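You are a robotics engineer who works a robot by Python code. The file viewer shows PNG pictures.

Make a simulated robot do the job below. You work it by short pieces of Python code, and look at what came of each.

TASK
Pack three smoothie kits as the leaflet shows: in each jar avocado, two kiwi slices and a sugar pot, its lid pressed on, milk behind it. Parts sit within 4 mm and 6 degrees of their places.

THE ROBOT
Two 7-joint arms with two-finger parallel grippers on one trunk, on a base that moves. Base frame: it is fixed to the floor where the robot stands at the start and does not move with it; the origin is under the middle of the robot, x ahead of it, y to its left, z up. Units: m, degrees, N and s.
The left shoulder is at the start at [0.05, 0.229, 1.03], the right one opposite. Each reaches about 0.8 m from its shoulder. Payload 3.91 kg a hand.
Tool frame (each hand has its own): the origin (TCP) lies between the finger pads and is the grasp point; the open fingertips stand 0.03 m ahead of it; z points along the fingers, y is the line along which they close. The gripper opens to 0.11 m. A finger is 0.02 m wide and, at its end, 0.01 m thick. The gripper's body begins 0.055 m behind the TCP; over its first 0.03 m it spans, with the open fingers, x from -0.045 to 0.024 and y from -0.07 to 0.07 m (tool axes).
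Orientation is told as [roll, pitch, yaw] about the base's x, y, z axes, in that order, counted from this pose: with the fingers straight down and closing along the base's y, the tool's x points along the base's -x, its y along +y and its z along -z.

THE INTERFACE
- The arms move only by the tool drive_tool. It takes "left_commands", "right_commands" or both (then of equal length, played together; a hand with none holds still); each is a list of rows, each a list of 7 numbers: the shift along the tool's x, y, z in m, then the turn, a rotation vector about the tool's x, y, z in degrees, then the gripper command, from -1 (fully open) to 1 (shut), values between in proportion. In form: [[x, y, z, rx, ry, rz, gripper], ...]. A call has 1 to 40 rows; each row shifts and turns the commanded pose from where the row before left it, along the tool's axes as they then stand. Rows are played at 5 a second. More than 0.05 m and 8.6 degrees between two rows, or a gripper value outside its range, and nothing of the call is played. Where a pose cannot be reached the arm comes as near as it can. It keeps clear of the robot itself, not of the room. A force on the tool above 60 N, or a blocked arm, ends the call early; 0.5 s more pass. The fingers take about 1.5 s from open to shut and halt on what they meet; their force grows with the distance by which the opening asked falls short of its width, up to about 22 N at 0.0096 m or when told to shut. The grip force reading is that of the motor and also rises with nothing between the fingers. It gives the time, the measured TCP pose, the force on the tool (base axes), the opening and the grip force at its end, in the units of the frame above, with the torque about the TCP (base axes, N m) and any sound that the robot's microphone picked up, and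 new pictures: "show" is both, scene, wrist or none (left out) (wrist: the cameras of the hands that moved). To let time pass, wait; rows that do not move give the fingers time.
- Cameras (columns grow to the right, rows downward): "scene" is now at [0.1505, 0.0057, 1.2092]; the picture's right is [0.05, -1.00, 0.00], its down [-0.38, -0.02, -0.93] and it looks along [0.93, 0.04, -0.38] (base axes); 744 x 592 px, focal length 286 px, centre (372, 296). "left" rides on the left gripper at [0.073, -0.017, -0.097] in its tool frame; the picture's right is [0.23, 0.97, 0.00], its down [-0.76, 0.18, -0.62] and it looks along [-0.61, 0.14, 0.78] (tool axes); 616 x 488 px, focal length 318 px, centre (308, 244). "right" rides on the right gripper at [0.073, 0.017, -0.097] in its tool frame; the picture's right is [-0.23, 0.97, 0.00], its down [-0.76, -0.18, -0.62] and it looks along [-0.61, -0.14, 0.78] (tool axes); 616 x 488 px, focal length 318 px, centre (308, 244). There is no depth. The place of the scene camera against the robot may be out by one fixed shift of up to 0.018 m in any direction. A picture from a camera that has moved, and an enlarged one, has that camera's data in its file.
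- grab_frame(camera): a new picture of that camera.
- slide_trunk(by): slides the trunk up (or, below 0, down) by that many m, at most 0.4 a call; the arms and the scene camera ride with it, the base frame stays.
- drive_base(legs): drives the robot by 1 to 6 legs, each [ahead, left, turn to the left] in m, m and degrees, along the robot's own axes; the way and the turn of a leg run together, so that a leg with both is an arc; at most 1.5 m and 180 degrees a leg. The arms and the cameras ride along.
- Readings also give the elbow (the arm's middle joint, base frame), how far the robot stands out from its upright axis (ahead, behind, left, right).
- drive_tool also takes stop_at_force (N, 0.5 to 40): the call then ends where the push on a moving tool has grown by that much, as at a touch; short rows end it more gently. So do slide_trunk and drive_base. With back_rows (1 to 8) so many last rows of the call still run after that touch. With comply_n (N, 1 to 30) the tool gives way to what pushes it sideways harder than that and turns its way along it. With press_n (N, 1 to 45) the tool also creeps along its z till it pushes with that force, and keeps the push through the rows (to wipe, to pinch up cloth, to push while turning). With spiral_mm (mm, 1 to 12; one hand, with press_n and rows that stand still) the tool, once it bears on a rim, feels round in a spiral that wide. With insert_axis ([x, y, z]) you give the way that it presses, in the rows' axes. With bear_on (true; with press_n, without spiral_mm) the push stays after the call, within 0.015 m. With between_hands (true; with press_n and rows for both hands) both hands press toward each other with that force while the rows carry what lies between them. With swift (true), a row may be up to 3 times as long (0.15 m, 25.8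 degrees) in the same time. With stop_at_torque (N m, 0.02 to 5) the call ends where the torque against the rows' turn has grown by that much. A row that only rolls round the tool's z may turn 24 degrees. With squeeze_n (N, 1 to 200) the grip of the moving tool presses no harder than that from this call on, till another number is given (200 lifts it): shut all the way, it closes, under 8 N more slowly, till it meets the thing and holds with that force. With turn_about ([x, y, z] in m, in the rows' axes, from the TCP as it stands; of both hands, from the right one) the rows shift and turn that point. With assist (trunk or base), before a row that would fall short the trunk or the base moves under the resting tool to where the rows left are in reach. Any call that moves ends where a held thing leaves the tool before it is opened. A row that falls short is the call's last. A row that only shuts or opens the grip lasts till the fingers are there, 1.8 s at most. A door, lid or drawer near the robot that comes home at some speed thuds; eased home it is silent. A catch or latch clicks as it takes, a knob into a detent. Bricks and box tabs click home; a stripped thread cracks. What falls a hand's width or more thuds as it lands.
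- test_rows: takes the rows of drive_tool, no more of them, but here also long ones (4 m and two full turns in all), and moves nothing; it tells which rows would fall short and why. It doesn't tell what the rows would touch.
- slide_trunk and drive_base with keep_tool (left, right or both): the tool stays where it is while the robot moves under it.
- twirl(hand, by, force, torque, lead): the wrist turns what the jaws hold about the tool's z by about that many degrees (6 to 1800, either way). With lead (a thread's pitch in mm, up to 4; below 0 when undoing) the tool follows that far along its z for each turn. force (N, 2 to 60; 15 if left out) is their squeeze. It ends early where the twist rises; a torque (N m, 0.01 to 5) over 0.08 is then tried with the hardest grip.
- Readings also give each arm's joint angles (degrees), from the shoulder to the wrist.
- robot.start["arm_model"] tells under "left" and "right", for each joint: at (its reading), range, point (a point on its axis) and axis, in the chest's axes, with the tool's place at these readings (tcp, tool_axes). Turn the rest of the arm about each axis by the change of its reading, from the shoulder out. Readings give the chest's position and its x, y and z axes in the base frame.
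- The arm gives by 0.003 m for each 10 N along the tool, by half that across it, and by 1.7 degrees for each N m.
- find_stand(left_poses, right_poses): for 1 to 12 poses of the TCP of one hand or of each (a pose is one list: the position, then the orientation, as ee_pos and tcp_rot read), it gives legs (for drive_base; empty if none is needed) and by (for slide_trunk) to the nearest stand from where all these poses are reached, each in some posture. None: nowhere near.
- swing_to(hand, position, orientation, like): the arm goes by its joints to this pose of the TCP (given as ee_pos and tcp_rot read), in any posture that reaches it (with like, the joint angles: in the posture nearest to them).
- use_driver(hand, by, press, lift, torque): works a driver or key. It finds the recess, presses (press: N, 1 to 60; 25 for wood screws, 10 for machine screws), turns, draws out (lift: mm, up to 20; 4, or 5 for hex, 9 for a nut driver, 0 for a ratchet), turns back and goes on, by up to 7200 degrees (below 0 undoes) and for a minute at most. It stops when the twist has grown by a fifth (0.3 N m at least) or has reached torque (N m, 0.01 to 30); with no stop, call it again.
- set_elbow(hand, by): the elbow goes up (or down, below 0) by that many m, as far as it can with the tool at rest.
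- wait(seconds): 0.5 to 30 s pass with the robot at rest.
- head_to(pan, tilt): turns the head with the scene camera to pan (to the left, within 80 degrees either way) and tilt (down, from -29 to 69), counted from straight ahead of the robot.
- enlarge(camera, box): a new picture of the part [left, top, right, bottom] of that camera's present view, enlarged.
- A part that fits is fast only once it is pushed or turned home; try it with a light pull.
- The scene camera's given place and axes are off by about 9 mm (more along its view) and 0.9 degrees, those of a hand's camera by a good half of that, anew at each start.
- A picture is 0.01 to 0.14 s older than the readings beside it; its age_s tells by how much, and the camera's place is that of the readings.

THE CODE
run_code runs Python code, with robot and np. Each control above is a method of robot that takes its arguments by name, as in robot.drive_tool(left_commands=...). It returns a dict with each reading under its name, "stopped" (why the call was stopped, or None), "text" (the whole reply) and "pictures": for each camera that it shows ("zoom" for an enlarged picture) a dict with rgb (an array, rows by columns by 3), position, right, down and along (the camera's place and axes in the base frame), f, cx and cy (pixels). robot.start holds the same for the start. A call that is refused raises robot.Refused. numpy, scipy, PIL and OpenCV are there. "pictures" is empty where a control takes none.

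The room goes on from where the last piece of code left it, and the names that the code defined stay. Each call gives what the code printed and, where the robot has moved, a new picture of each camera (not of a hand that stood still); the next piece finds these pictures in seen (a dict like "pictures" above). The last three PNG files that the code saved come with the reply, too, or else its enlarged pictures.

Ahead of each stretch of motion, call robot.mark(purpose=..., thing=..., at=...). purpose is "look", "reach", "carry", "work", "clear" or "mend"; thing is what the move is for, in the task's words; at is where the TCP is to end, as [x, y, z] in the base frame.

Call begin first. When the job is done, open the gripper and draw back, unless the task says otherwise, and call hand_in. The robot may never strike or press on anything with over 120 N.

Request:
begin()

```text
The code runs in /workdir/runs/start0.
time_s: 0.0
left_ee_pos: [0.5302, 0.1942, 1.063]
left_tcp_rot: [-0.1, -0.1, 0.1]
left_wrist_force: [-0.1, -0.9, 0.1]
left_torque: [0.01, 0.01, 0.01]
left_grip_width: 0.1101
left_finger_force: 0.0
left_joint angles: [113.5, 29.2, -87.3, 67.2, -75.9, 110.7, -138.8]
left_elbow: [0.3078, 0.3635, 1.1444]
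right_ee_pos: [0.3776, -0.1756, 1.1243]
right_tcp_rot: [0.0, 0.0, -0.1]
right_wrist_force: [-0.3, -0.5, 0.3]
right_torque: [0.0, 0.0, -0.01]
right_grip_width: 0.1102
right_finger_force: 0.1
right_joint angles: [125.1, 39.9, -82.1, 96.4, -57.1, 115.2, -114.0]
right_elbow: [0.2523, -0.4127, 1.1775]
trunk travel left (down, up): [-0.25, 0.253]
robot x, y, heading: [-0.0001, -0.0049, 0.1]
stands out: [0.578, 0.295, 0.426, 0.478]
chest position: [-0.0005, 0.0003, 1.0304]
chest axes: [[1.0, 0.0, 0.0], [0.0, 1.0, 0.0], [0.0, 0.0, 1.0]]
head pan, tilt: [2.7, 22.1]
at 0 s; pictures: scene, right, left
```

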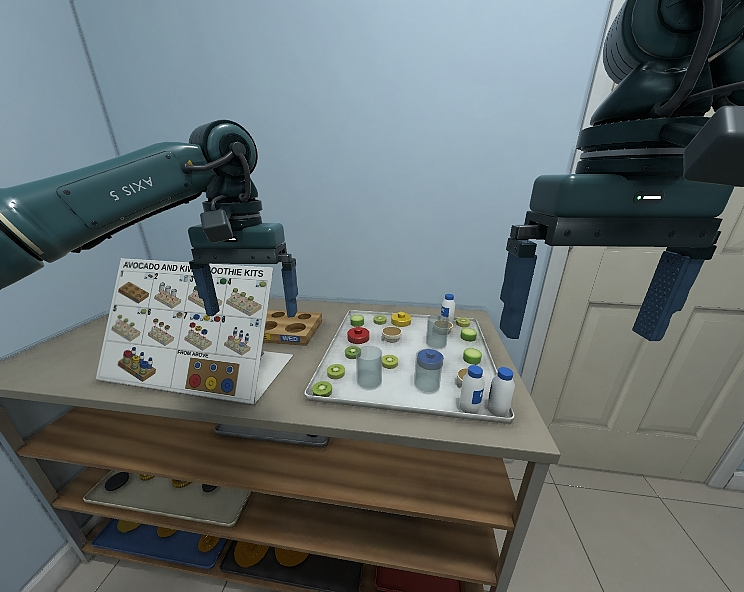

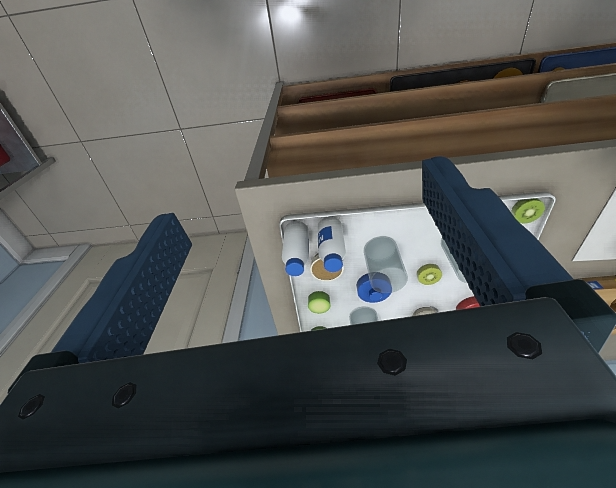

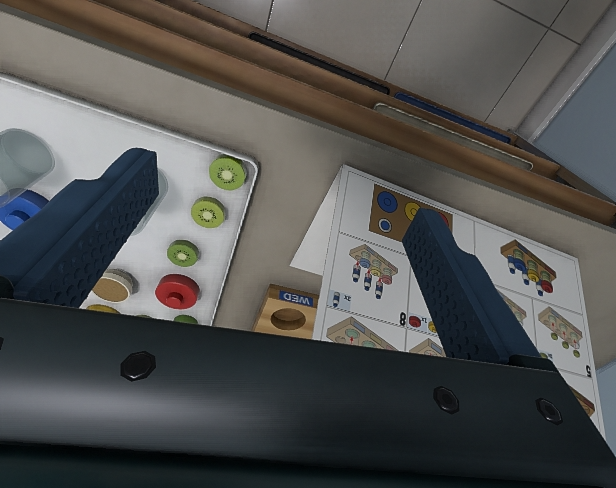

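```python
import json
print(robot.start.keys())
print(json.dumps(robot.start["arm_model"],default=str)[:3000])
z1=robot.enlarge(camera="scene",box=[90,250,280,410])
z2=robot.enlarge(camera="scene",box=[295,280,525,430])
z3=robot.enlarge(camera="scene",box=[245,290,345,370])
for z in (z1,z2,z3):
    p=z['pictures']['zoom']; print({k:(v if k!='rgb' else v.shape) for k,v in p.items()})
```

```text
dict_keys(['stopped', 'text', 'time_s', 'left_ee_pos', 'left_tcp_rot', 'left_wrist_force', 'left_torque', 'left_grip_width', 'left_finger_force', 'left_joint angles', 'left_elbow', 'right_ee_pos', 'right_tcp_rot', 'right_wrist_force', 'right_torque', 'right_grip_width', 'right_finger_force', 'right_joint angles', 'right_elbow', 'trunk travel left (down, up)', 'robot x, y, heading', 'stands out', 'chest position', 'chest axes', 'head pan, tilt', 'pictures', 'arm_model'])
{"left": {"at": [113.5, 29.19, -87.26, 67.25, -75.91, 110.7, -138.81], "range": [[-66.0, 170.0], [-23.0, 147.0], [-147.0, 147.0], [2.0, 144.0], [-164.0, 164.0], [-115.0, 115.0], [-172.0, 172.0]], "point": [[0.05, 0.1646, 0.0], [0.05, 0.229, 0.0], [0.1245, 0.2744, 0.0324], [0.3067, 0.3628, 0.1127], [0.3858, 0.3194, 0.1512], [0.5294, 0.1938, 0.2235], [0.5295, 0.1939, 0.1685]], "axis": [[0.0, -1.0, 0.0], [-0.3987, 0.0, 0.9171], [-0.8006, -0.4877, -0.3481], [0.4197, -0.0418, -0.9067], [-0.704, 0.6155, -0.3542], [0.6578, 0.7532, 0.0013], [-0.0015, -0.0004, 1.0]], "slides": [false, false, false, false, false, false, false], "tcp": [0.5297, 0.1939, 0.0335], "tool_axes": [[-1.0, -0.001, -0.0015], [-0.001, 1.0, 0.0004], [0.0015, 0.0004, -1.0]]}, "right": {"at": [125.07, 39.91, -82.12, 96.39, -57.13, 115.16, -114.04], "range": [[-66.0, 170.0], [-23.0, 147.0], [-147.0, 147.0], [2.0, 144.0], [-164.0, 164.0], [-115.0, 115.0],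 [-172.0, 172.0]], "point": [[0.05, -0.1646, 0.0], [0.05, -0.229, 0.0], [0.1084, -0.2887, 0.041], [0.2534, -0.4127, 0.1462], [0.3023, -0.3444, 0.1968], [0.3775, -0.1758, 0.2836], [0.3775, -0.1758, 0.2286]], "axis": [[0.0, -1.0, 0.0], [0.5746, 0.0, -0.8184], [0.6278, -0.6415, 0.4408], [-0.6412, -0.1051, 0.7602], [0.3687, 0.8265, 0.4253], [-0.9133, 0.4074, 0.0], [0.0, 0.0001, -1.0]], "slides": [false, false, false, false, false, false, false], "tcp": [0.3775, -0.1757, 0.0936], "tool_axes": [[-1.0, 0.0, 0.0], [0.0, 1.0, 0.0001], [0.0, 0.0001, -1.0]]}}
{'position': array([0.1505, 0.0057, 1.2092]), 'right': array([ 0.0471, -0.9989,  0.    ]), 'down': array([-0.3751, -0.0177, -0.9268]), 'along': array([ 0.9258,  0.0436, -0.3755]), 'f': 1057.8, 'cx': 1063.9, 'cy': 170.2, 'age_s': 0.087, 'rgb': (592, 744, 3)}
{'position': array([0.1505, 0.0057, 1.2092]), 'right': array([ 0.0471, -0.9989,  0.    ]), 'down': array([-0.3751, -0.0177, -0.9268]), 'along': array([ 0.9258,  0.0436, -0.3755]), 'f': 924.8, 'cx': 249.1, 'cy': 105.1, 'age_s': 0.087, 'rgb': (592, 744, 3)}
{'position': array([0.1505, 0.0057, 1.2092]), 'right': array([ 0.0471, -0.9989,  0.    ]), 'down': array([-0.3751, -0.0177, -0.9268]), 'along': array([ 0.9258,  0.0436, -0.3755]), 'f': 2115.6, 'cx': 941.8, 'cy': 44.4, 'age_s': 0.087, 'rgb': (592, 744, 3)}
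at 0 s; pictures: 002_zoom.png, 003_zoom.png, 004_zoom.png
```

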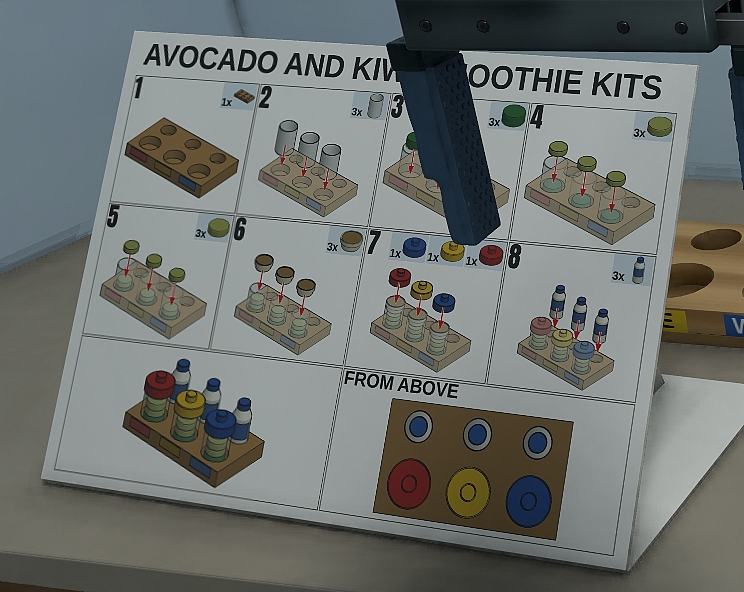

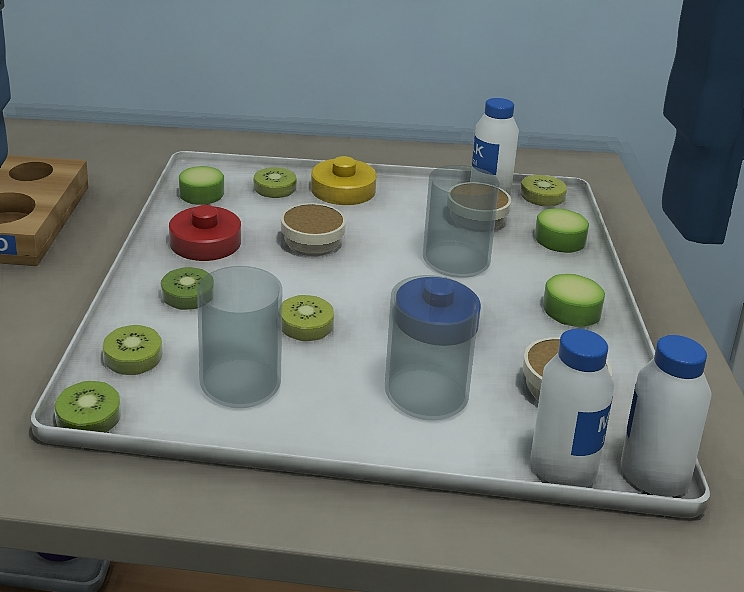

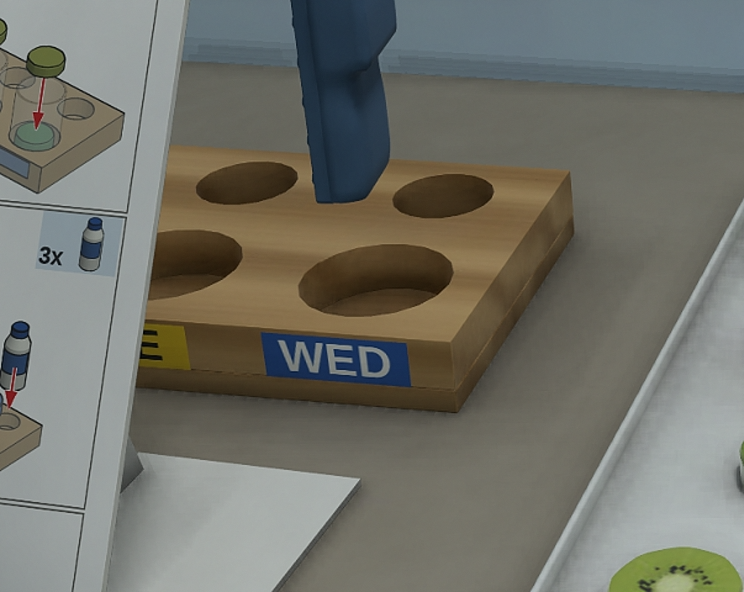

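```python
z1=robot.enlarge(camera="scene",box=[108,265,200,338])
z2=robot.enlarge(camera="scene",box=[180,268,272,341])
z3=robot.enlarge(camera="scene",box=[100,305,200,385])
```

```text
at 0 s; pictures: 005_zoom.png, 006_zoom.png, 007_zoom.png
```

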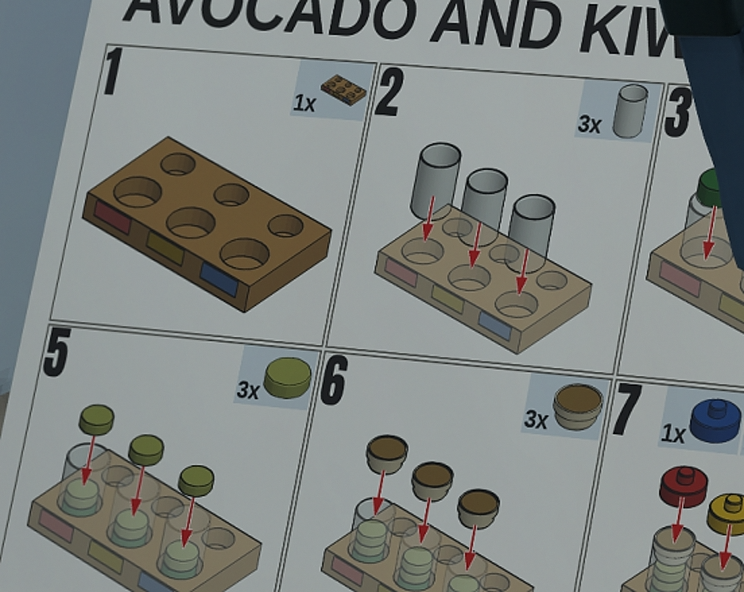

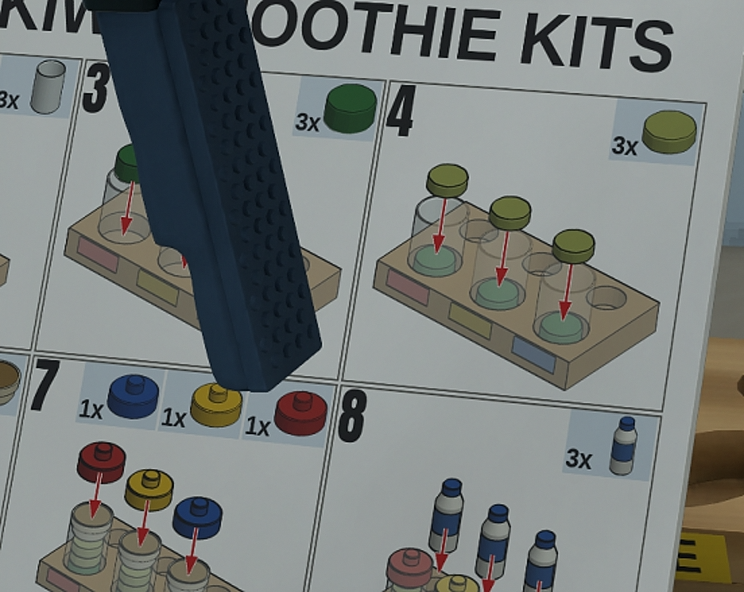

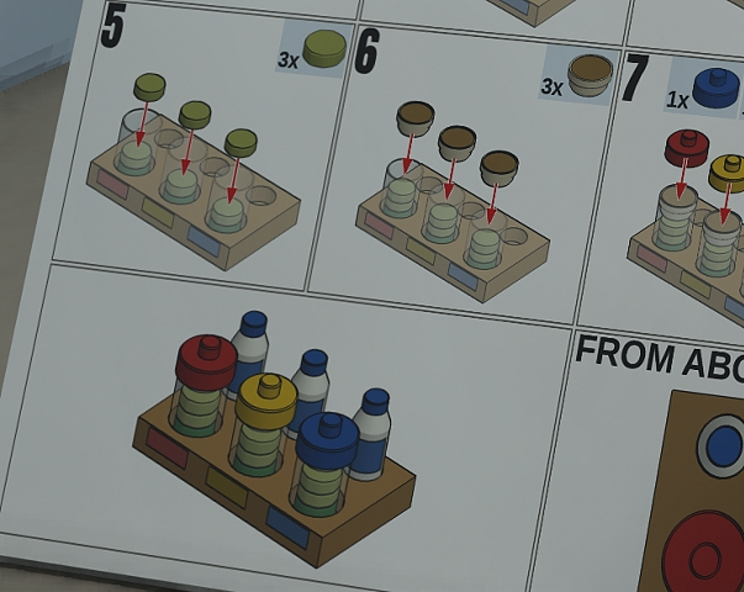

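```python
z1=robot.enlarge(camera="scene",box=[170,305,270,400])
z2=robot.enlarge(camera="left",box=[240,150,616,420])
z3=robot.enlarge(camera="right",box=[260,180,560,340])
```

```text
at 0 s; pictures: 008_zoom.png, 009_zoom.png, 010_zoom.png
```

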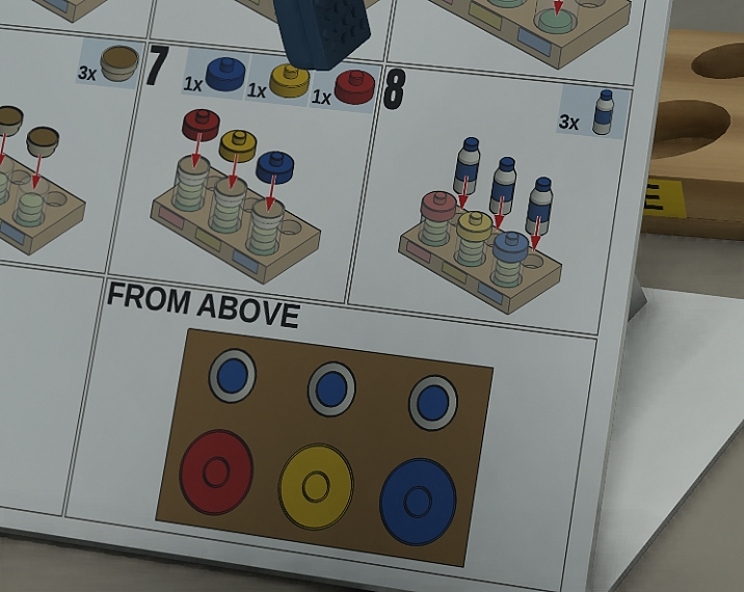

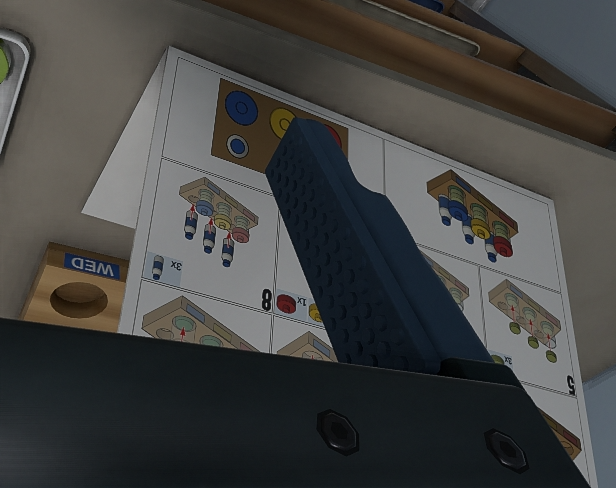

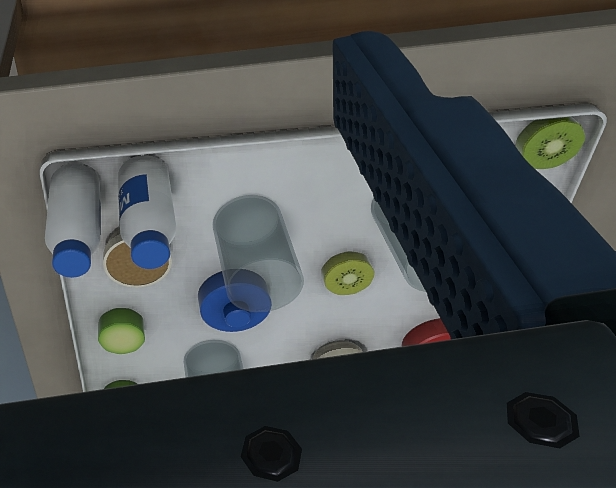

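```python
import numpy as np, cv2
from PIL import Image
from scipy.spatial.transform import Rotation as Rot
np.set_printoptions(precision=4,suppress=True,linewidth=160)
S0=robot.start['pictures']
def ray(p,u,v):
    d=np.array(p['along'])+np.array(p['right'])*(u-p['cx'])/p['f']+np.array(p['down'])*(v-p['cy'])/p['f']
    return np.array(p['position']),d/np.linalg.norm(d)
def onz(p,u,v,z):
    o,d=ray(p,u,v); return o+d*(z-o[2])/d[2]
def proj(p,X):
    X=np.array(X,float)-np.array(p['position']); w=X@np.array(p['along'])
    return np.stack([p['cx']+p['f']*(X@np.array(p['right']))/w,p['cy']+p['f']*(X@np.array(p['down']))/w],-1)
def tri(*obs):
    A=np.zeros((3,3));b=np.zeros(3);R=[]
    for p,u,v in obs:
        o,d=ray(p,u,v);M=np.eye(3)-np.outer(d,d);A+=M;b+=M@o;R.append((o,M))
    X=np.linalg.solve(A,b)
    return X,[round(float(np.linalg.norm(M@(X-o))),4) for o,M in R]
zt=robot.enlarge(camera="scene",box=[295,280,525,430])['pictures']['zoom']
zr=robot.enlarge(camera="right",box=[260,180,560,340])['pictures']['zoom']
zl=robot.enlarge(camera="left",box=[60,120,340,340])['pictures']['zoom']
for k in S0: print(k,{a:b for a,b in S0[k].items() if a!='rgb'})
print('kiwi corner',tri((zt,87,400),(zr,555,147),(S0['left'],228,175)))
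print('kiwi corner LR',tri((zr,555,147),(S0['left'],228,175)))
print('kiwi mid',tri((zt,306,310),(zr,348,277)))
print('blue knob',tri((zt,438,285),(zr,236,320)))
print('milk1',tri((zt,583,341),(zr,150,252)))
print('milk2',tri((zt,681,346),(zr,71,262)))
print('avo',tri((zt,574,288),(zr,122,337)))
```

```text
scene {'position': array([0.1505, 0.0057, 1.2092]), 'right': array([ 0.0471, -0.9989,  0.    ]), 'down': array([-0.3751, -0.0177, -0.9268]), 'along': array([ 0.9258,  0.0436, -0.3755]), 'f': 285.9, 'cx': 372.0, 'cy': 296.0, 'age_s': 0.087}
right {'position': array([ 0.3042, -0.1581,  1.2194]), 'right': array([0.2267, 0.9739, 0.0002]), 'down': array([ 0.761 , -0.1773,  0.6241]), 'along': array([ 0.6079, -0.1414, -0.7814]), 'f': 318.5, 'cx': 308.0, 'cy': 244.0, 'age_s': 0.09}
left {'position': array([0.4571, 0.1753, 1.1592]), 'right': array([-0.2286,  0.9735,  0.0009]), 'down': array([0.761 , 0.1782, 0.6238]), 'along': array([ 0.6071,  0.1433, -0.7816]), 'f': 318.5, 'cx': 308.0, 'cy': 244.0, 'age_s': 0.096}
kiwi corner (array([0.6531, 0.1274, 0.7924]), [0.0123, 0.0042, 0.0085])
kiwi corner LR (array([0.6528, 0.1206, 0.7969]), [0.0015, 0.0015])
kiwi mid (array([ 0.8195, -0.0143,  0.7447]), [0.0049, 0.0049])
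blue knob (array([ 0.8503, -0.1313,  0.7527]), [0.0058, 0.0058])
milk1 (array([ 0.6586, -0.1932,  0.8362]), [0.0068, 0.0068])
milk2 (array([ 0.655 , -0.2559,  0.8367]), [0.0078, 0.0078])
avo (array([ 0.8579, -0.2543,  0.747 ]), [0.0079, 0.0079])
at 0 s; pictures: 011_zoom.png, 012_zoom.png, 013_zoom.png
```

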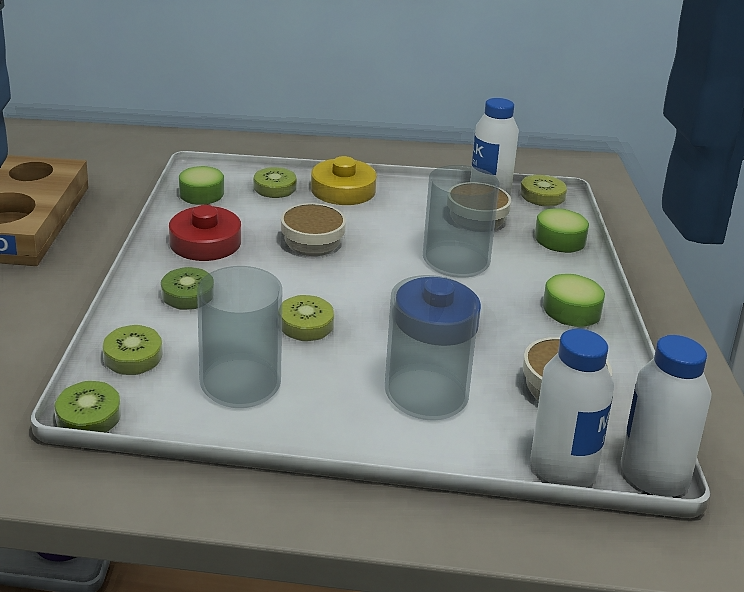

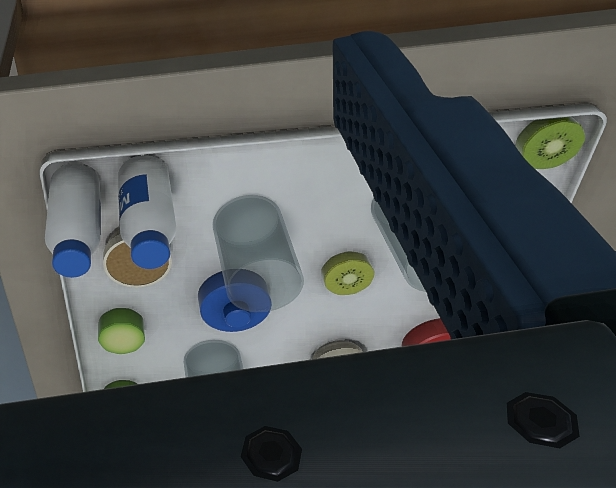

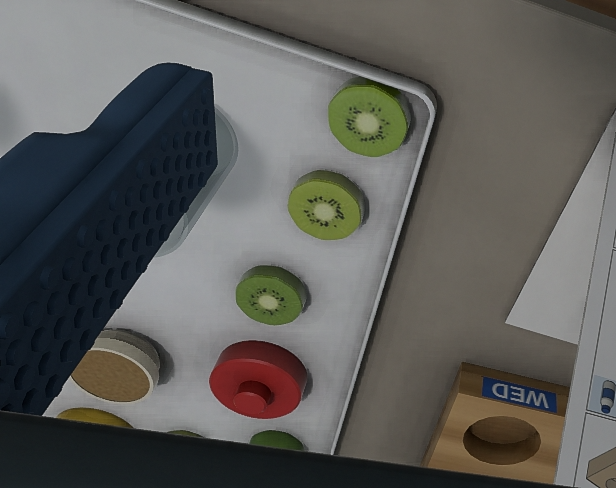

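```python
def Z(cam,box): return robot.enlarge(camera=cam,box=box)['pictures']['zoom']
fa=Z("scene",[190,255,314,330])
fb=Z("scene",[480,270,570,350])
fc=Z("scene",[615,275,705,355])
R0=np.diag([-1.,1,-1])
def Rtool(rpy): return Rot.from_euler('xyz',rpy,degrees=True).as_matrix()@R0
st=robot.start
for h,zz in (('left',[fa]),('right',[fb,fc])):
    R=Rtool(st[h+'_tcp_rot']);P=np.array(st[h+'_ee_pos'])
    for z in zz:
      for sy in (1,-1):
        print(h,sy,[proj(z,P+R@np.array([sx*0.01,sy*yy,0.03])).round(0).tolist() for sx in (1,-1) for yy in (0.055,0.065)])
for nm,(u,v) in dict(tblFR=(559,456),tblFL=(0,389),tblBR=(487,309),leafL=(97,380),leafR=(253,404),leafback=(294,354),rackFR=(306.5,345.5),rackBR=(322,321),trayFL=(305,398),trayFR=(513,420),trayBL=(349,312),trayBR=(477,319)).items():
    print(nm,onz(S0['scene'],u,v,0.77))
```

```text
left 1 [[168.0, 401.0], [128.0, 400.0], [211.0, 368.0], [172.0, 367.0]]
left -1 [[612.0, 409.0], [653.0, 409.0], [636.0, 375.0], [676.0, 376.0]]
right 1 [[448.0, 434.0], [358.0, 432.0], [369.0, 355.0], [285.0, 353.0]]
right -1 [[1469.0, 457.0], [1563.0, 460.0], [1313.0, 375.0], [1401.0, 377.0]]
right 1 [[-551.0, 397.0], [-641.0, 395.0], [-630.0, 318.0], [-714.0, 316.0]]
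right -1 [[470.0, 420.0], [564.0, 423.0], [314.0, 338.0], [402.0, 340.0]]
tblFR [ 0.5173 -0.2987  0.77  ]
tblFL [0.6322 0.8735 0.77  ]
tblBR [ 1.1261 -0.3718  0.77  ]
leafL [0.6727 0.6832 0.77  ]
leafR [0.6132 0.2797 0.77  ]
leafback [0.8027 0.2493 0.77  ]
rackFR [0.8471 0.2264 0.77  ]
rackBR [1.0017 0.2142 0.77  ]
trayFL [0.6362 0.1745 0.77  ]
trayFR [ 0.5947 -0.2523  0.77  ]
trayBL [1.0765 0.1321 0.77  ]
trayBR [ 1.0414 -0.3111  0.77  ]
at 0 s; pictures: 014_zoom.png, 015_zoom.png, 016_zoom.png
```

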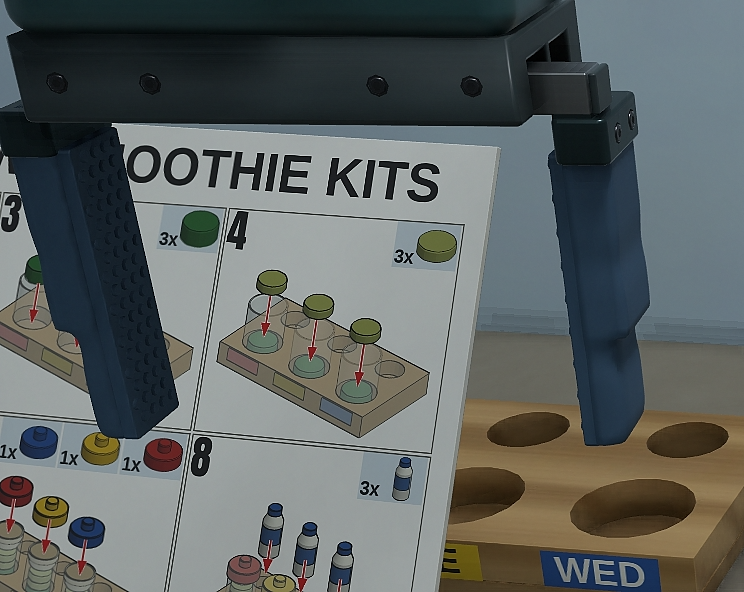

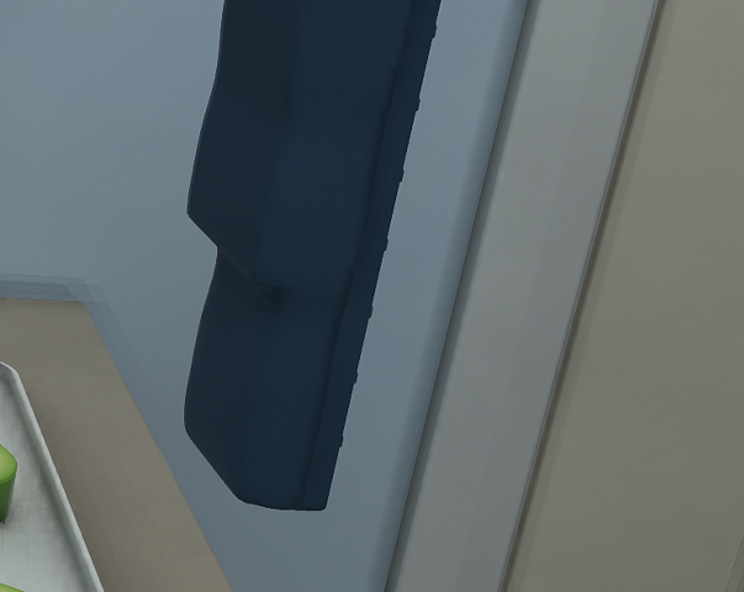

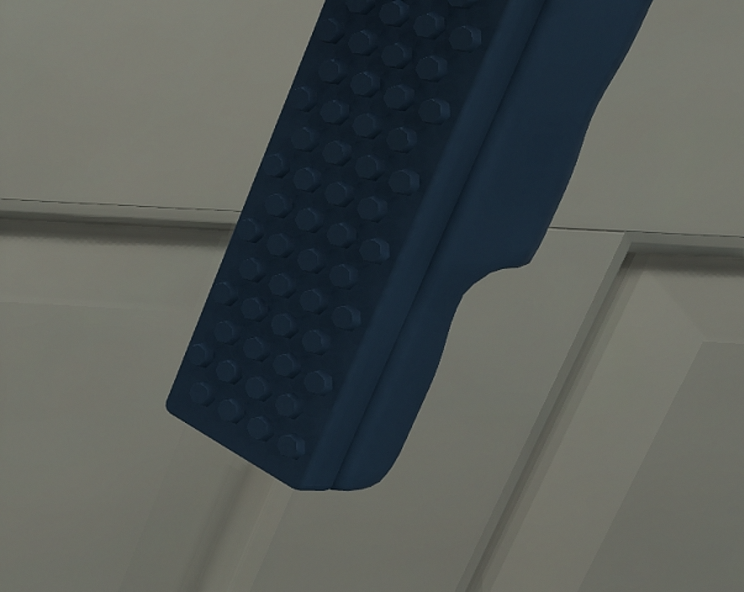

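```python
la=Z("left",[90,130,190,230]); lb=Z("left",[380,190,480,290])
ra=Z("right",[120,190,220,290]); rb=Z("right",[400,140,500,240])
im=np.vstack([np.hstack([la['rgb'],lb['rgb']]),np.hstack([ra['rgb'],rb['rgb']])])
Image.fromarray(np.clip(im.astype(float)*1.8,0,255).astype(np.uint8)).save('f.png')
print(im.shape)
for h,zz in (('left',[la,lb]),('right',[ra,rb])):
    R=Rtool(st[h+'_tcp_rot']);P=np.array(st[h+'_ee_pos'])
    for z,sy in zip(zz,(-1,1)):
        print(h,sy,[proj(z,P+R@np.array([sx*0.01,sy*yy,0.03])).round(0).tolist() for sx in (1,-1) for yy in (0.055,0.065)])
```

```text
(976, 1232, 3)
left -1 [[541.0, 120.0], [418.0, 94.0], [541.0, 321.0], [429.0, 300.0]]
left 1 [[317.0, 78.0], [412.0, 98.0], [227.0, 240.0], [316.0, 257.0]]
right -1 [[384.0, 83.0], [288.0, 103.0], [474.0, 246.0], [384.0, 263.0]]
right 1 [[219.0, 76.0], [342.0, 50.0], [216.0, 278.0], [329.0, 256.0]]
at 0 s; pictures: f.png
```

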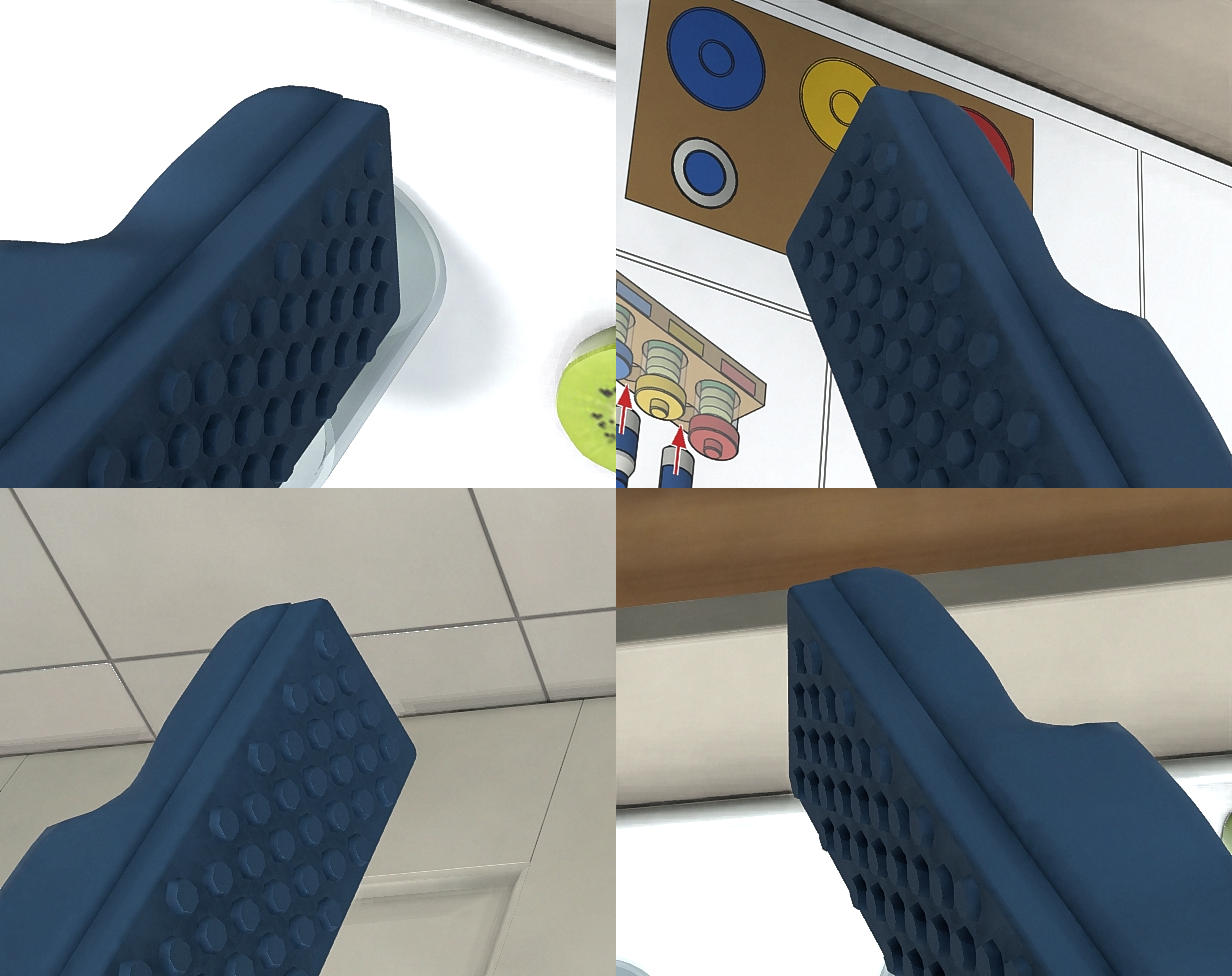

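```python
sA=Z("scene",[295,335,420,425]); sB=Z("scene",[405,335,530,435]); sC=Z("scene",[335,285,495,365])
```

```text
at 0 s; pictures: 021_zoom.png, 022_zoom.png, 023_zoom.png
```

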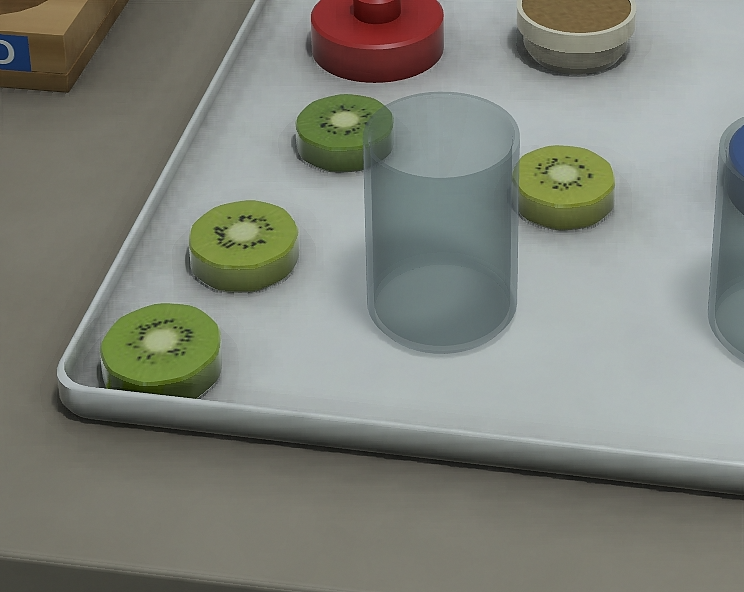

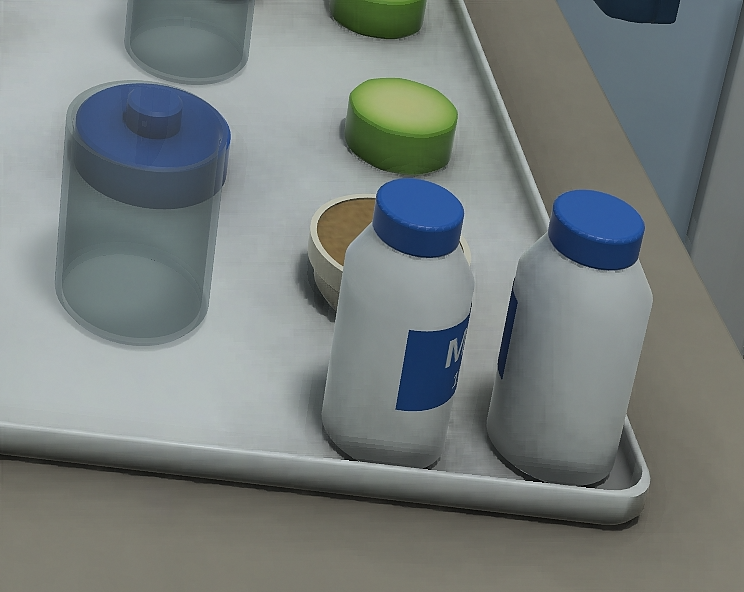

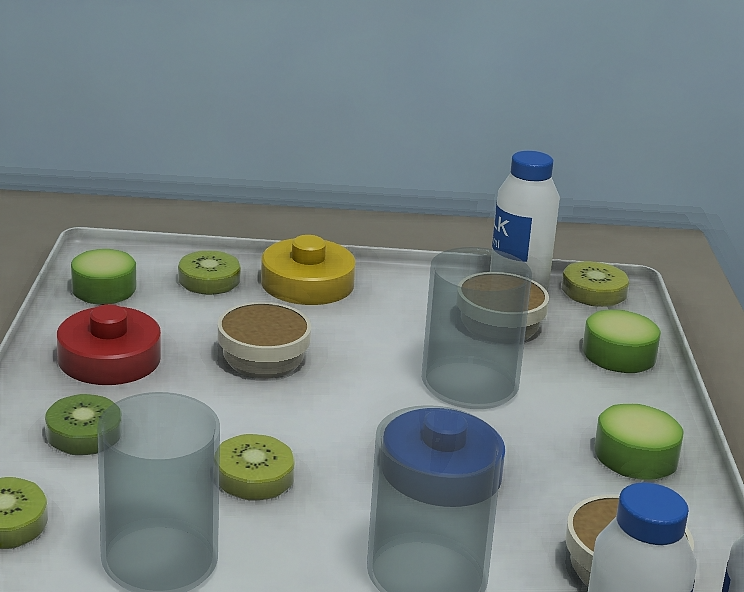

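```python
lA=Z("left",[235,150,365,340]); rA=Z("right",[270,205,400,335]); rB=Z("right",[405,180,616,330])
```

```text
at 0 s; pictures: 024_zoom.png, 025_zoom.png, 026_zoom.png
```

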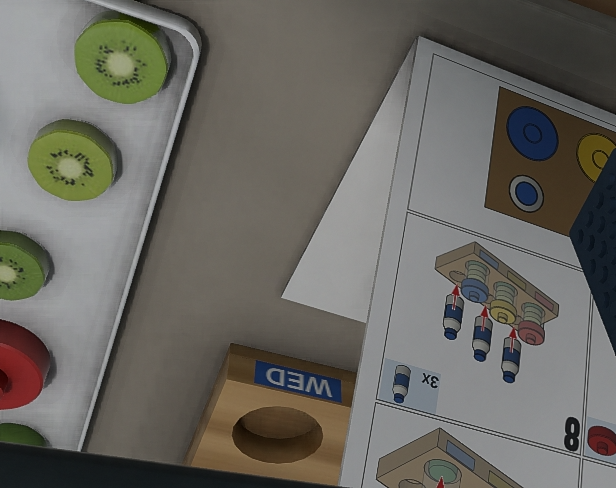

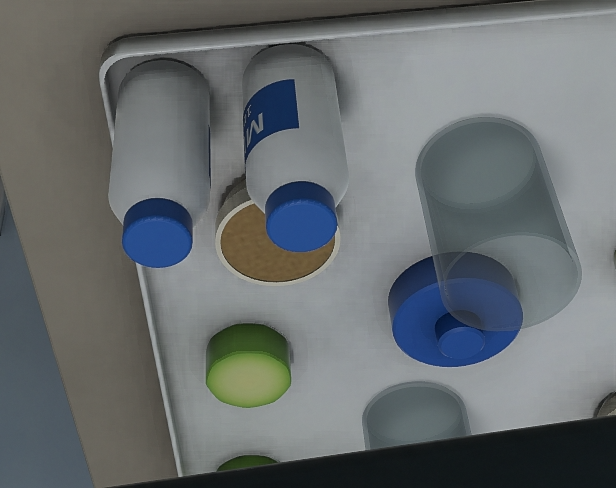

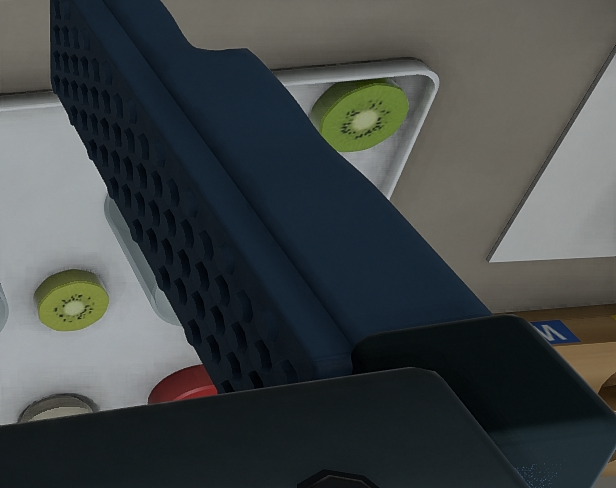

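```python
from scipy.optimize import least_squares
rk=Z("scene",[245,290,345,370])
def meta(p): return {k:(np.array(v) if k in('position','right','down','along') else v) for k,v in p.items() if k!='rgb'}
CAL={'scene':np.zeros(9),'left':np.zeros(9),'right':np.zeros(9)}
def corr(cam,p,c=None):
    c=CAL[cam] if c is None else c
    M=np.array([p['right'],p['down'],p['along']]).T
    U,_,Vt=np.linalg.svd(M);M=U@Vt
    q=dict(p);q['position']=np.array(p['position'])+M@c[:3]+(c[6:9] if cam=='scene' else 0)
    M2=M@Rot.from_rotvec(c[3:6]).as_matrix()
    q['right'],q['down'],q['along']=M2.T
    return q
OBS=[]  # cam, meta, name or known xyz, u, v, sigma(px of zoom)
def ob(cam,p,name,u,v,s=1.5): OBS.append((cam,meta(p),name,u,v,s))
def fing(h,sx,sy,r=st,half=0.055): return np.array(r[h+'_ee_pos'])+Rtool(r[h+'_tcp_rot'])@np.array([sx*0.01,sy*half,0.03])
ob('scene',fa,fing('left',1,1),142,438,4);ob('scene',fa,fing('left',-1,1),178,407,4);ob('scene',fa,fing('left',1,-1),584,445,4)
ob('scene',fb,fing('right',1,1),326,510,6);ob('scene',fc,fing('right',1,-1),299,490,6);ob('scene',fc,fing('right',-1,-1),164,409,6)
ob('left',la,fing('left',1,-1),388,105,7);ob('left',la,fing('left',-1,-1),401,313,7);ob('left',lb,fing('left',1,1),256,85,7);ob('left',lb,fing('left',-1,1),169,248,7)
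ob('right',ra,fing('right',1,-1),326,109,7);ob('right',ra,fing('right',-1,-1),417,268,7);ob('right',rb,fing('right',1,1),173,98,7);ob('right',rb,fing('right',-1,1),174,296,7)
for n,l in dict(
 k1=[('scene',sA,161,341),('left',lA,121,65),('right',rB,365,120)],
 k2=[('scene',sA,243,232),('left',lA,70,167)],
 k3=[('scene',sA,344,120),('left',zl,267,302)],
 k4=[('scene',sA,563,174),('right',rB,74,307)],
 redk=[('scene',sC,108,314),('left',zl,250,402)],
 bluk=[('scene',sB,154,102),('right',rA,461,343)],
 m1=[('scene',sB,420,203),('right',rA,301,225)],
 m2=[('scene',sB,598,215),('right',rA,157,241)],
 a1=[('scene',sB,403,107),('right',rA,248,378)],
 leafb=[('scene',rk,360,479),('left',lA,282,297),('right',rB,489,262)],
 rackFRb=[('scene',rk,456,411),('left',lA,232,343)],
 rackFRt=[('scene',rk,450,342),('left',lA,227,378)],
 wedBR=[('scene',rk,411,387),('left',lA,256,360)],
 wedBL=[('scene',rk,267,376),('left',lA,341,379),],
 ).items():
    for c,p,u,v in l: ob(c,p,n,u,v,2)
def BA(verbose=True):
    names=sorted({o[2] for o in OBS if isinstance(o[2],str)})
    X0=[]
    for n in names:
        X0.append(tri(*[(corr(o[0],o[1]),o[3],o[4]) for o in OBS if isinstance(o[2],str) and o[2]==n])[0])
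    cams=['scene','left','right']
    sig={'scene':np.array([.005,.005,.008,.01,.01,.01,.007,.007,.007]),'left':np.array([.003,.003,.005,.006,.006,.006,1e-5,1e-5,1e-5])};sig['right']=sig['left']
    def res(x):
        C={c:x[9*i:9*i+9] for i,c in enumerate(cams)};P=dict(zip(names,x[27:].reshape(-1,3)));r=[]
        for c,p,n,u,v,s in OBS:
            r+=list((proj(corr(c,p,C[c]),P[n] if isinstance(n,str) else n)-[u,v])/s)
        for c in cams: r+=list(C[c]/sig[c])
        r+=EXTRA(P)
        return np.array(r)
    s=least_squares(res,np.r_[np.concatenate([CAL[c] for c in cams]),np.ravel(X0)],x_scale=0.01,loss='soft_l1',f_scale=2)
    for i,c in enumerate(cams): CAL[c]=s.x[9*i:9*i+9]
    P=dict(zip(names,s.x[27:].reshape(-1,3)))
    if verbose:
        for c in cams: print(c,CAL[c][:3]*1000,np.degrees(CAL[c][3:6]),CAL[c][6:]*1000)
        r=res(s.x)
        for i,o in enumerate(OBS):
            if np.abs(r[2*i:2*i+2]).max()>1.5: print('res',o[0],o[2],r[2*i:2*i+2]*o[5])
        for n in names: print(n,P[n])
    return P
EXTRA=lambda P:[(P['k1'][2]-P['k2'][2])/.001,(P['k3'][2]-P['k2'][2])/.001,(P['k4'][2]-P['k2'][2])/.001,(P['m1'][2]-P['m2'][2])/.001,(P['redk'][2]-P['bluk'][2])/.001]
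PT=BA()
```

```text
scene [ 1.7972 -4.0376 -4.3102] [-0.5467  0.6516  0.2583] [-0.0343 -3.5843  9.7442]
left [ 7.6148 -1.0982  8.7309] [ 0.0357  0.4126 -0.0515] [-0.  0.  0.]
right [ 4.1692 -2.7608  2.169 ] [-0.1968  0.2111 -0.0404] [-0. -0. -0.]
a1 [ 0.7919 -0.242   0.7976]
bluk [ 0.7785 -0.1295  0.807 ]
k1 [0.6571 0.1302 0.7886]
k2 [0.723  0.109  0.7888]
k3 [0.8066 0.075  0.789 ]
k4 [ 0.7681 -0.0236  0.7889]
leafb [0.801  0.2383 0.775 ]
m1 [ 0.6181 -0.1873  0.8754]
m2 [ 0.6137 -0.2437  0.8754]
rackFRb [0.8491 0.2145 0.7743]
rackFRt [0.848  0.2138 0.8059]
redk [0.8927 0.067  0.8071]
wedBL [0.8543 0.2895 0.7854]
wedBR [0.8508 0.2317 0.7838]
at 0 s; pictures: 027_zoom.png
```

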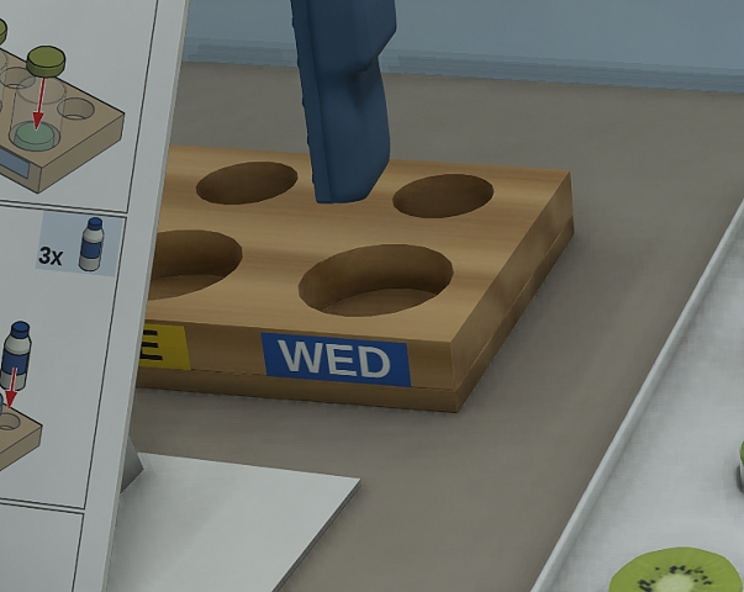

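```python
def circ(cam,p,pts,z):
    q=corr(cam,p);P=np.array([onz(q,u,v,z)[:2] for u,v in pts])
    A=np.c_[2*P,np.ones(len(P))];s=np.linalg.lstsq(A,(P**2).sum(1),rcond=None)[0]
    r=np.sqrt(s[2]+s[0]**2+s[1]**2)
    return s[:2],round(2*r,4),(np.linalg.norm(P-s[:2],axis=1)-r).round(4)
def cpts(c,r,z,n=72):
    t=np.linspace(0,2*np.pi,n+1);return np.c_[c[0]+r*np.cos(t),c[1]+r*np.sin(t),np.full(n+1,z)]
def overlay(cam,p,circles,fn=None,scale=1,gain=1.0,lines=()):
    q=corr(cam,p);im=np.clip(p['rgb'].astype(float)*gain,0,255).astype(np.uint8)
    im=cv2.resize(im,None,fx=scale,fy=scale,interpolation=cv2.INTER_CUBIC)
    for c,r,z in circles:
        X=cpts(c,r,z)
        if ((X-q['position'])@q['along']).min()<0.02: continue
        uv=proj(q,X)*scale
        for a in uv[::2]: 
            if abs(a).max()<5000: cv2.circle(im,(int(a[0]*16),int(a[1]*16)),16,(255,0,255),-1,cv2.LINE_AA,4)
    for L in lines:
        uv=proj(q,np.array(L))*scale
        cv2.polylines(im,[(uv*16).astype(np.int32)],False,(255,255,0),1,cv2.LINE_AA,4)
    if fn: Image.fromarray(im).save(fn)
    return im
print('k1',circ('scene',sA,[(101,348),(221,340),(165,303),(155,385),(120,316),(205,368)],0.789))
print('k2',circ('scene',sA,[(189,238),(298,231),(248,200),(240,268)],0.789))
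print('k3',circ('scene',sA,[(296,124),(345,94),(342,148),(393,119)],0.789))
print('k4',circ('scene',sA,[(513,176),(614,178),(562,145),(565,207)],0.789))
print('a1',circ('scene',sB,[(348,103),(458,112),(395,78),(410,138)],0.7976))
print('a1',circ('right',rA,[(206,378),(291,376),(248,351),(248,406)],0.7976))
print('J1 bottom',circ('scene',sA,[(367,305),(517,305),(442,353),(390,339),(495,339)],0.776))
print('J2 bottom',circ('scene',sB,[(55,288),(209,308),(135,347),(80,332),(185,337)],0.776))
print('J2 bottom',circ('right',rA,[(416,170),(480,115),(440,128),(525,126),(542,160)],0.776))
for z in (0.85,0.86,0.865,0.87):
  print(z,'J1 top',circ('scene',sA,[(364,137),(520,135),(440,92),(445,181),(390,103),(495,104)],z))
  print(z,'J2 top',circ('right',rA,[(439,287),(581,272),(515,233),(505,331),(462,322),(560,311)],z))
print('holeWED',circ('scene',rk,[(299,288),(453,272),(390,244),(360,316),(330,256),(425,302)],0.806))
print('holeWED',circ('left',lA,[(232,432),(323,437),(278,406),(277,463)],0.806))
print('holeTUE',circ('scene',rk,[(242,257),(190,229),(160,298),(215,285),(155,232)],0.806))
print('hole b3',circ('scene',rk,[(393,201),(493,190),(455,173),(432,218)],0.806))
print('hole b2',circ('scene',rk,[(196,188),(297,177),(260,162),(232,204)],0.806))
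q=corr('scene',rk)
print('rack',onz(q,450,342,.806),onz(q,571,171,.806),onz(q,145,320,.806),onz(q,172,146,.806))
q=corr('scene',S0['scene'])
for nm,(u,v) in dict(tblFR=(559,456),tblFL=(0,389),tblBR=(487,309),leafL=(97,380),leafR=(253,404),leafback=(294,354),trayFL=(305,398),trayFR=(513,420),trayBL=(349,312),trayBR=(477,319)).items():
    print(nm,onz(q,u,v,0.774))
s1=Z("scene",[372,318,412,350]);s2=Z("scene",[338,318,378,350]);s3=Z("scene",[420,288,485,345])
```

```text
k1 (array([0.6553, 0.1296]), np.float64(0.0455), array([-0.0006, -0.0003, -0.0002,  0.0001,  0.0007,  0.0003]))
k2 (array([0.7222, 0.1085]), np.float64(0.0448), array([-0.0001, -0.0001,  0.0001,  0.0001]))
k3 (array([0.8062, 0.0751]), np.float64(0.0441), array([ 0.0001, -0.0001, -0.0001,  0.0001]))
k4 (array([ 0.7673, -0.0239]), np.float64(0.0447), array([-0.0005, -0.0005,  0.0004,  0.0005]))
a1 (array([ 0.792 , -0.2418]), np.float64(0.0473), array([-0.0001, -0.0001,  0.0001,  0.0001]))
a1 (array([ 0.7926, -0.242 ]), np.float64(0.0449), array([ 0.0002,  0.0002, -0.0002, -0.0002]))
J1 bottom (array([0.6982, 0.0257]), np.float64(0.06), array([ 0.0001, -0.0001, -0.    , -0.0001,  0.0002]))
J2 bottom (array([ 0.6889, -0.1086]), np.float64(0.0597), array([-0.0006,  0.0007, -0.0005,  0.0011, -0.0007]))
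J2 bottom (array([ 0.6895, -0.1078]), np.float64(0.0598), array([-0.0003, -0.0002,  0.0005, -0.0003,  0.0003]))
0.85 J1 top (array([0.7054, 0.026 ]), np.float64(0.0605), array([-0.0002,  0.0001,  0.    ,  0.0001,  0.0002, -0.0002]))
0.85 J2 top (array([ 0.6955, -0.1079]), np.float64(0.0604), array([ 0.0004,  0.0001, -0.0002,  0.    , -0.0003,  0.0001]))
0.86 J1 top (array([0.6906, 0.0253]), np.float64(0.0589), array([-0.0002,  0.0001,  0.    ,  0.0001,  0.0002, -0.0002]))
0.86 J2 top (array([ 0.6848, -0.1092]), np.float64(0.0587), array([ 0.0003,  0.0001, -0.0002,  0.    , -0.0003,  0.0001]))
0.865 J1 top (array([0.6831, 0.025 ]), np.float64(0.0581), array([-0.0002,  0.0001,  0.    ,  0.0001,  0.0002, -0.0002]))
0.865 J2 top (array([ 0.6795, -0.1098]), np.float64(0.0579), array([ 0.0003,  0.0001, -0.0002,  0.    , -0.0003,  0.0001]))
0.87 J1 top (array([0.6757, 0.0246]), np.float64(0.0573), array([-0.0002,  0.0001,  0.    ,  0.0001,  0.0002, -0.0002]))
0.87 J2 top (array([ 0.6741, -0.1105]), np.float64(0.0571), array([ 0.0003,  0.0001, -0.0002,  0.    , -0.0003,  0.0001]))
holeWED (array([0.8966, 0.2561]), np.float64(0.0608), array([-0.0001,  0.    , -0.0004, -0.0003,  0.0005,  0.0003]))
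holeWED (array([0.8958, 0.2558]), np.float64(0.0602), array([ 0.0002,  0.0002, -0.0002, -0.0002]))
holeTUE (array([0.9066, 0.3462]), np.float64(0.0611), array([-0.0006, -0.0003, -0.0007,  0.0011,  0.0004]))
hole b3 (array([0.9725, 0.248 ]), np.float64(0.0434), array([-0.0002, -0.0002,  0.0002,  0.0002]))
hole b2 (array([0.9816, 0.3384]), np.float64(0.0425), array([ 0.0003,  0.0003, -0.0003, -0.0003]))
rack [0.848  0.2138 0.806 ] [0.9983 0.1967 0.806 ] [0.8605 0.3374 0.806 ] [1.0179 0.3857 0.806 ]
tblFR [ 0.5132 -0.3143  0.774 ]
tblFL [0.6428 0.8734 0.774 ]
tblBR [ 1.1191 -0.3912  0.774 ]
leafL [0.6811 0.6797 0.774 ]
leafR [0.6167 0.2723 0.774 ]
leafback [0.806  0.2381 0.774 ]
trayFL [0.6386 0.1652 0.774 ]
trayFR [ 0.5918 -0.2676  0.774 ]
trayBL [1.0759 0.1156 0.774 ]
trayBR [ 1.0364 -0.3298  0.774 ]
at 0 s; pictures: 028_zoom.png, 029_zoom.png, 030_zoom.png
```

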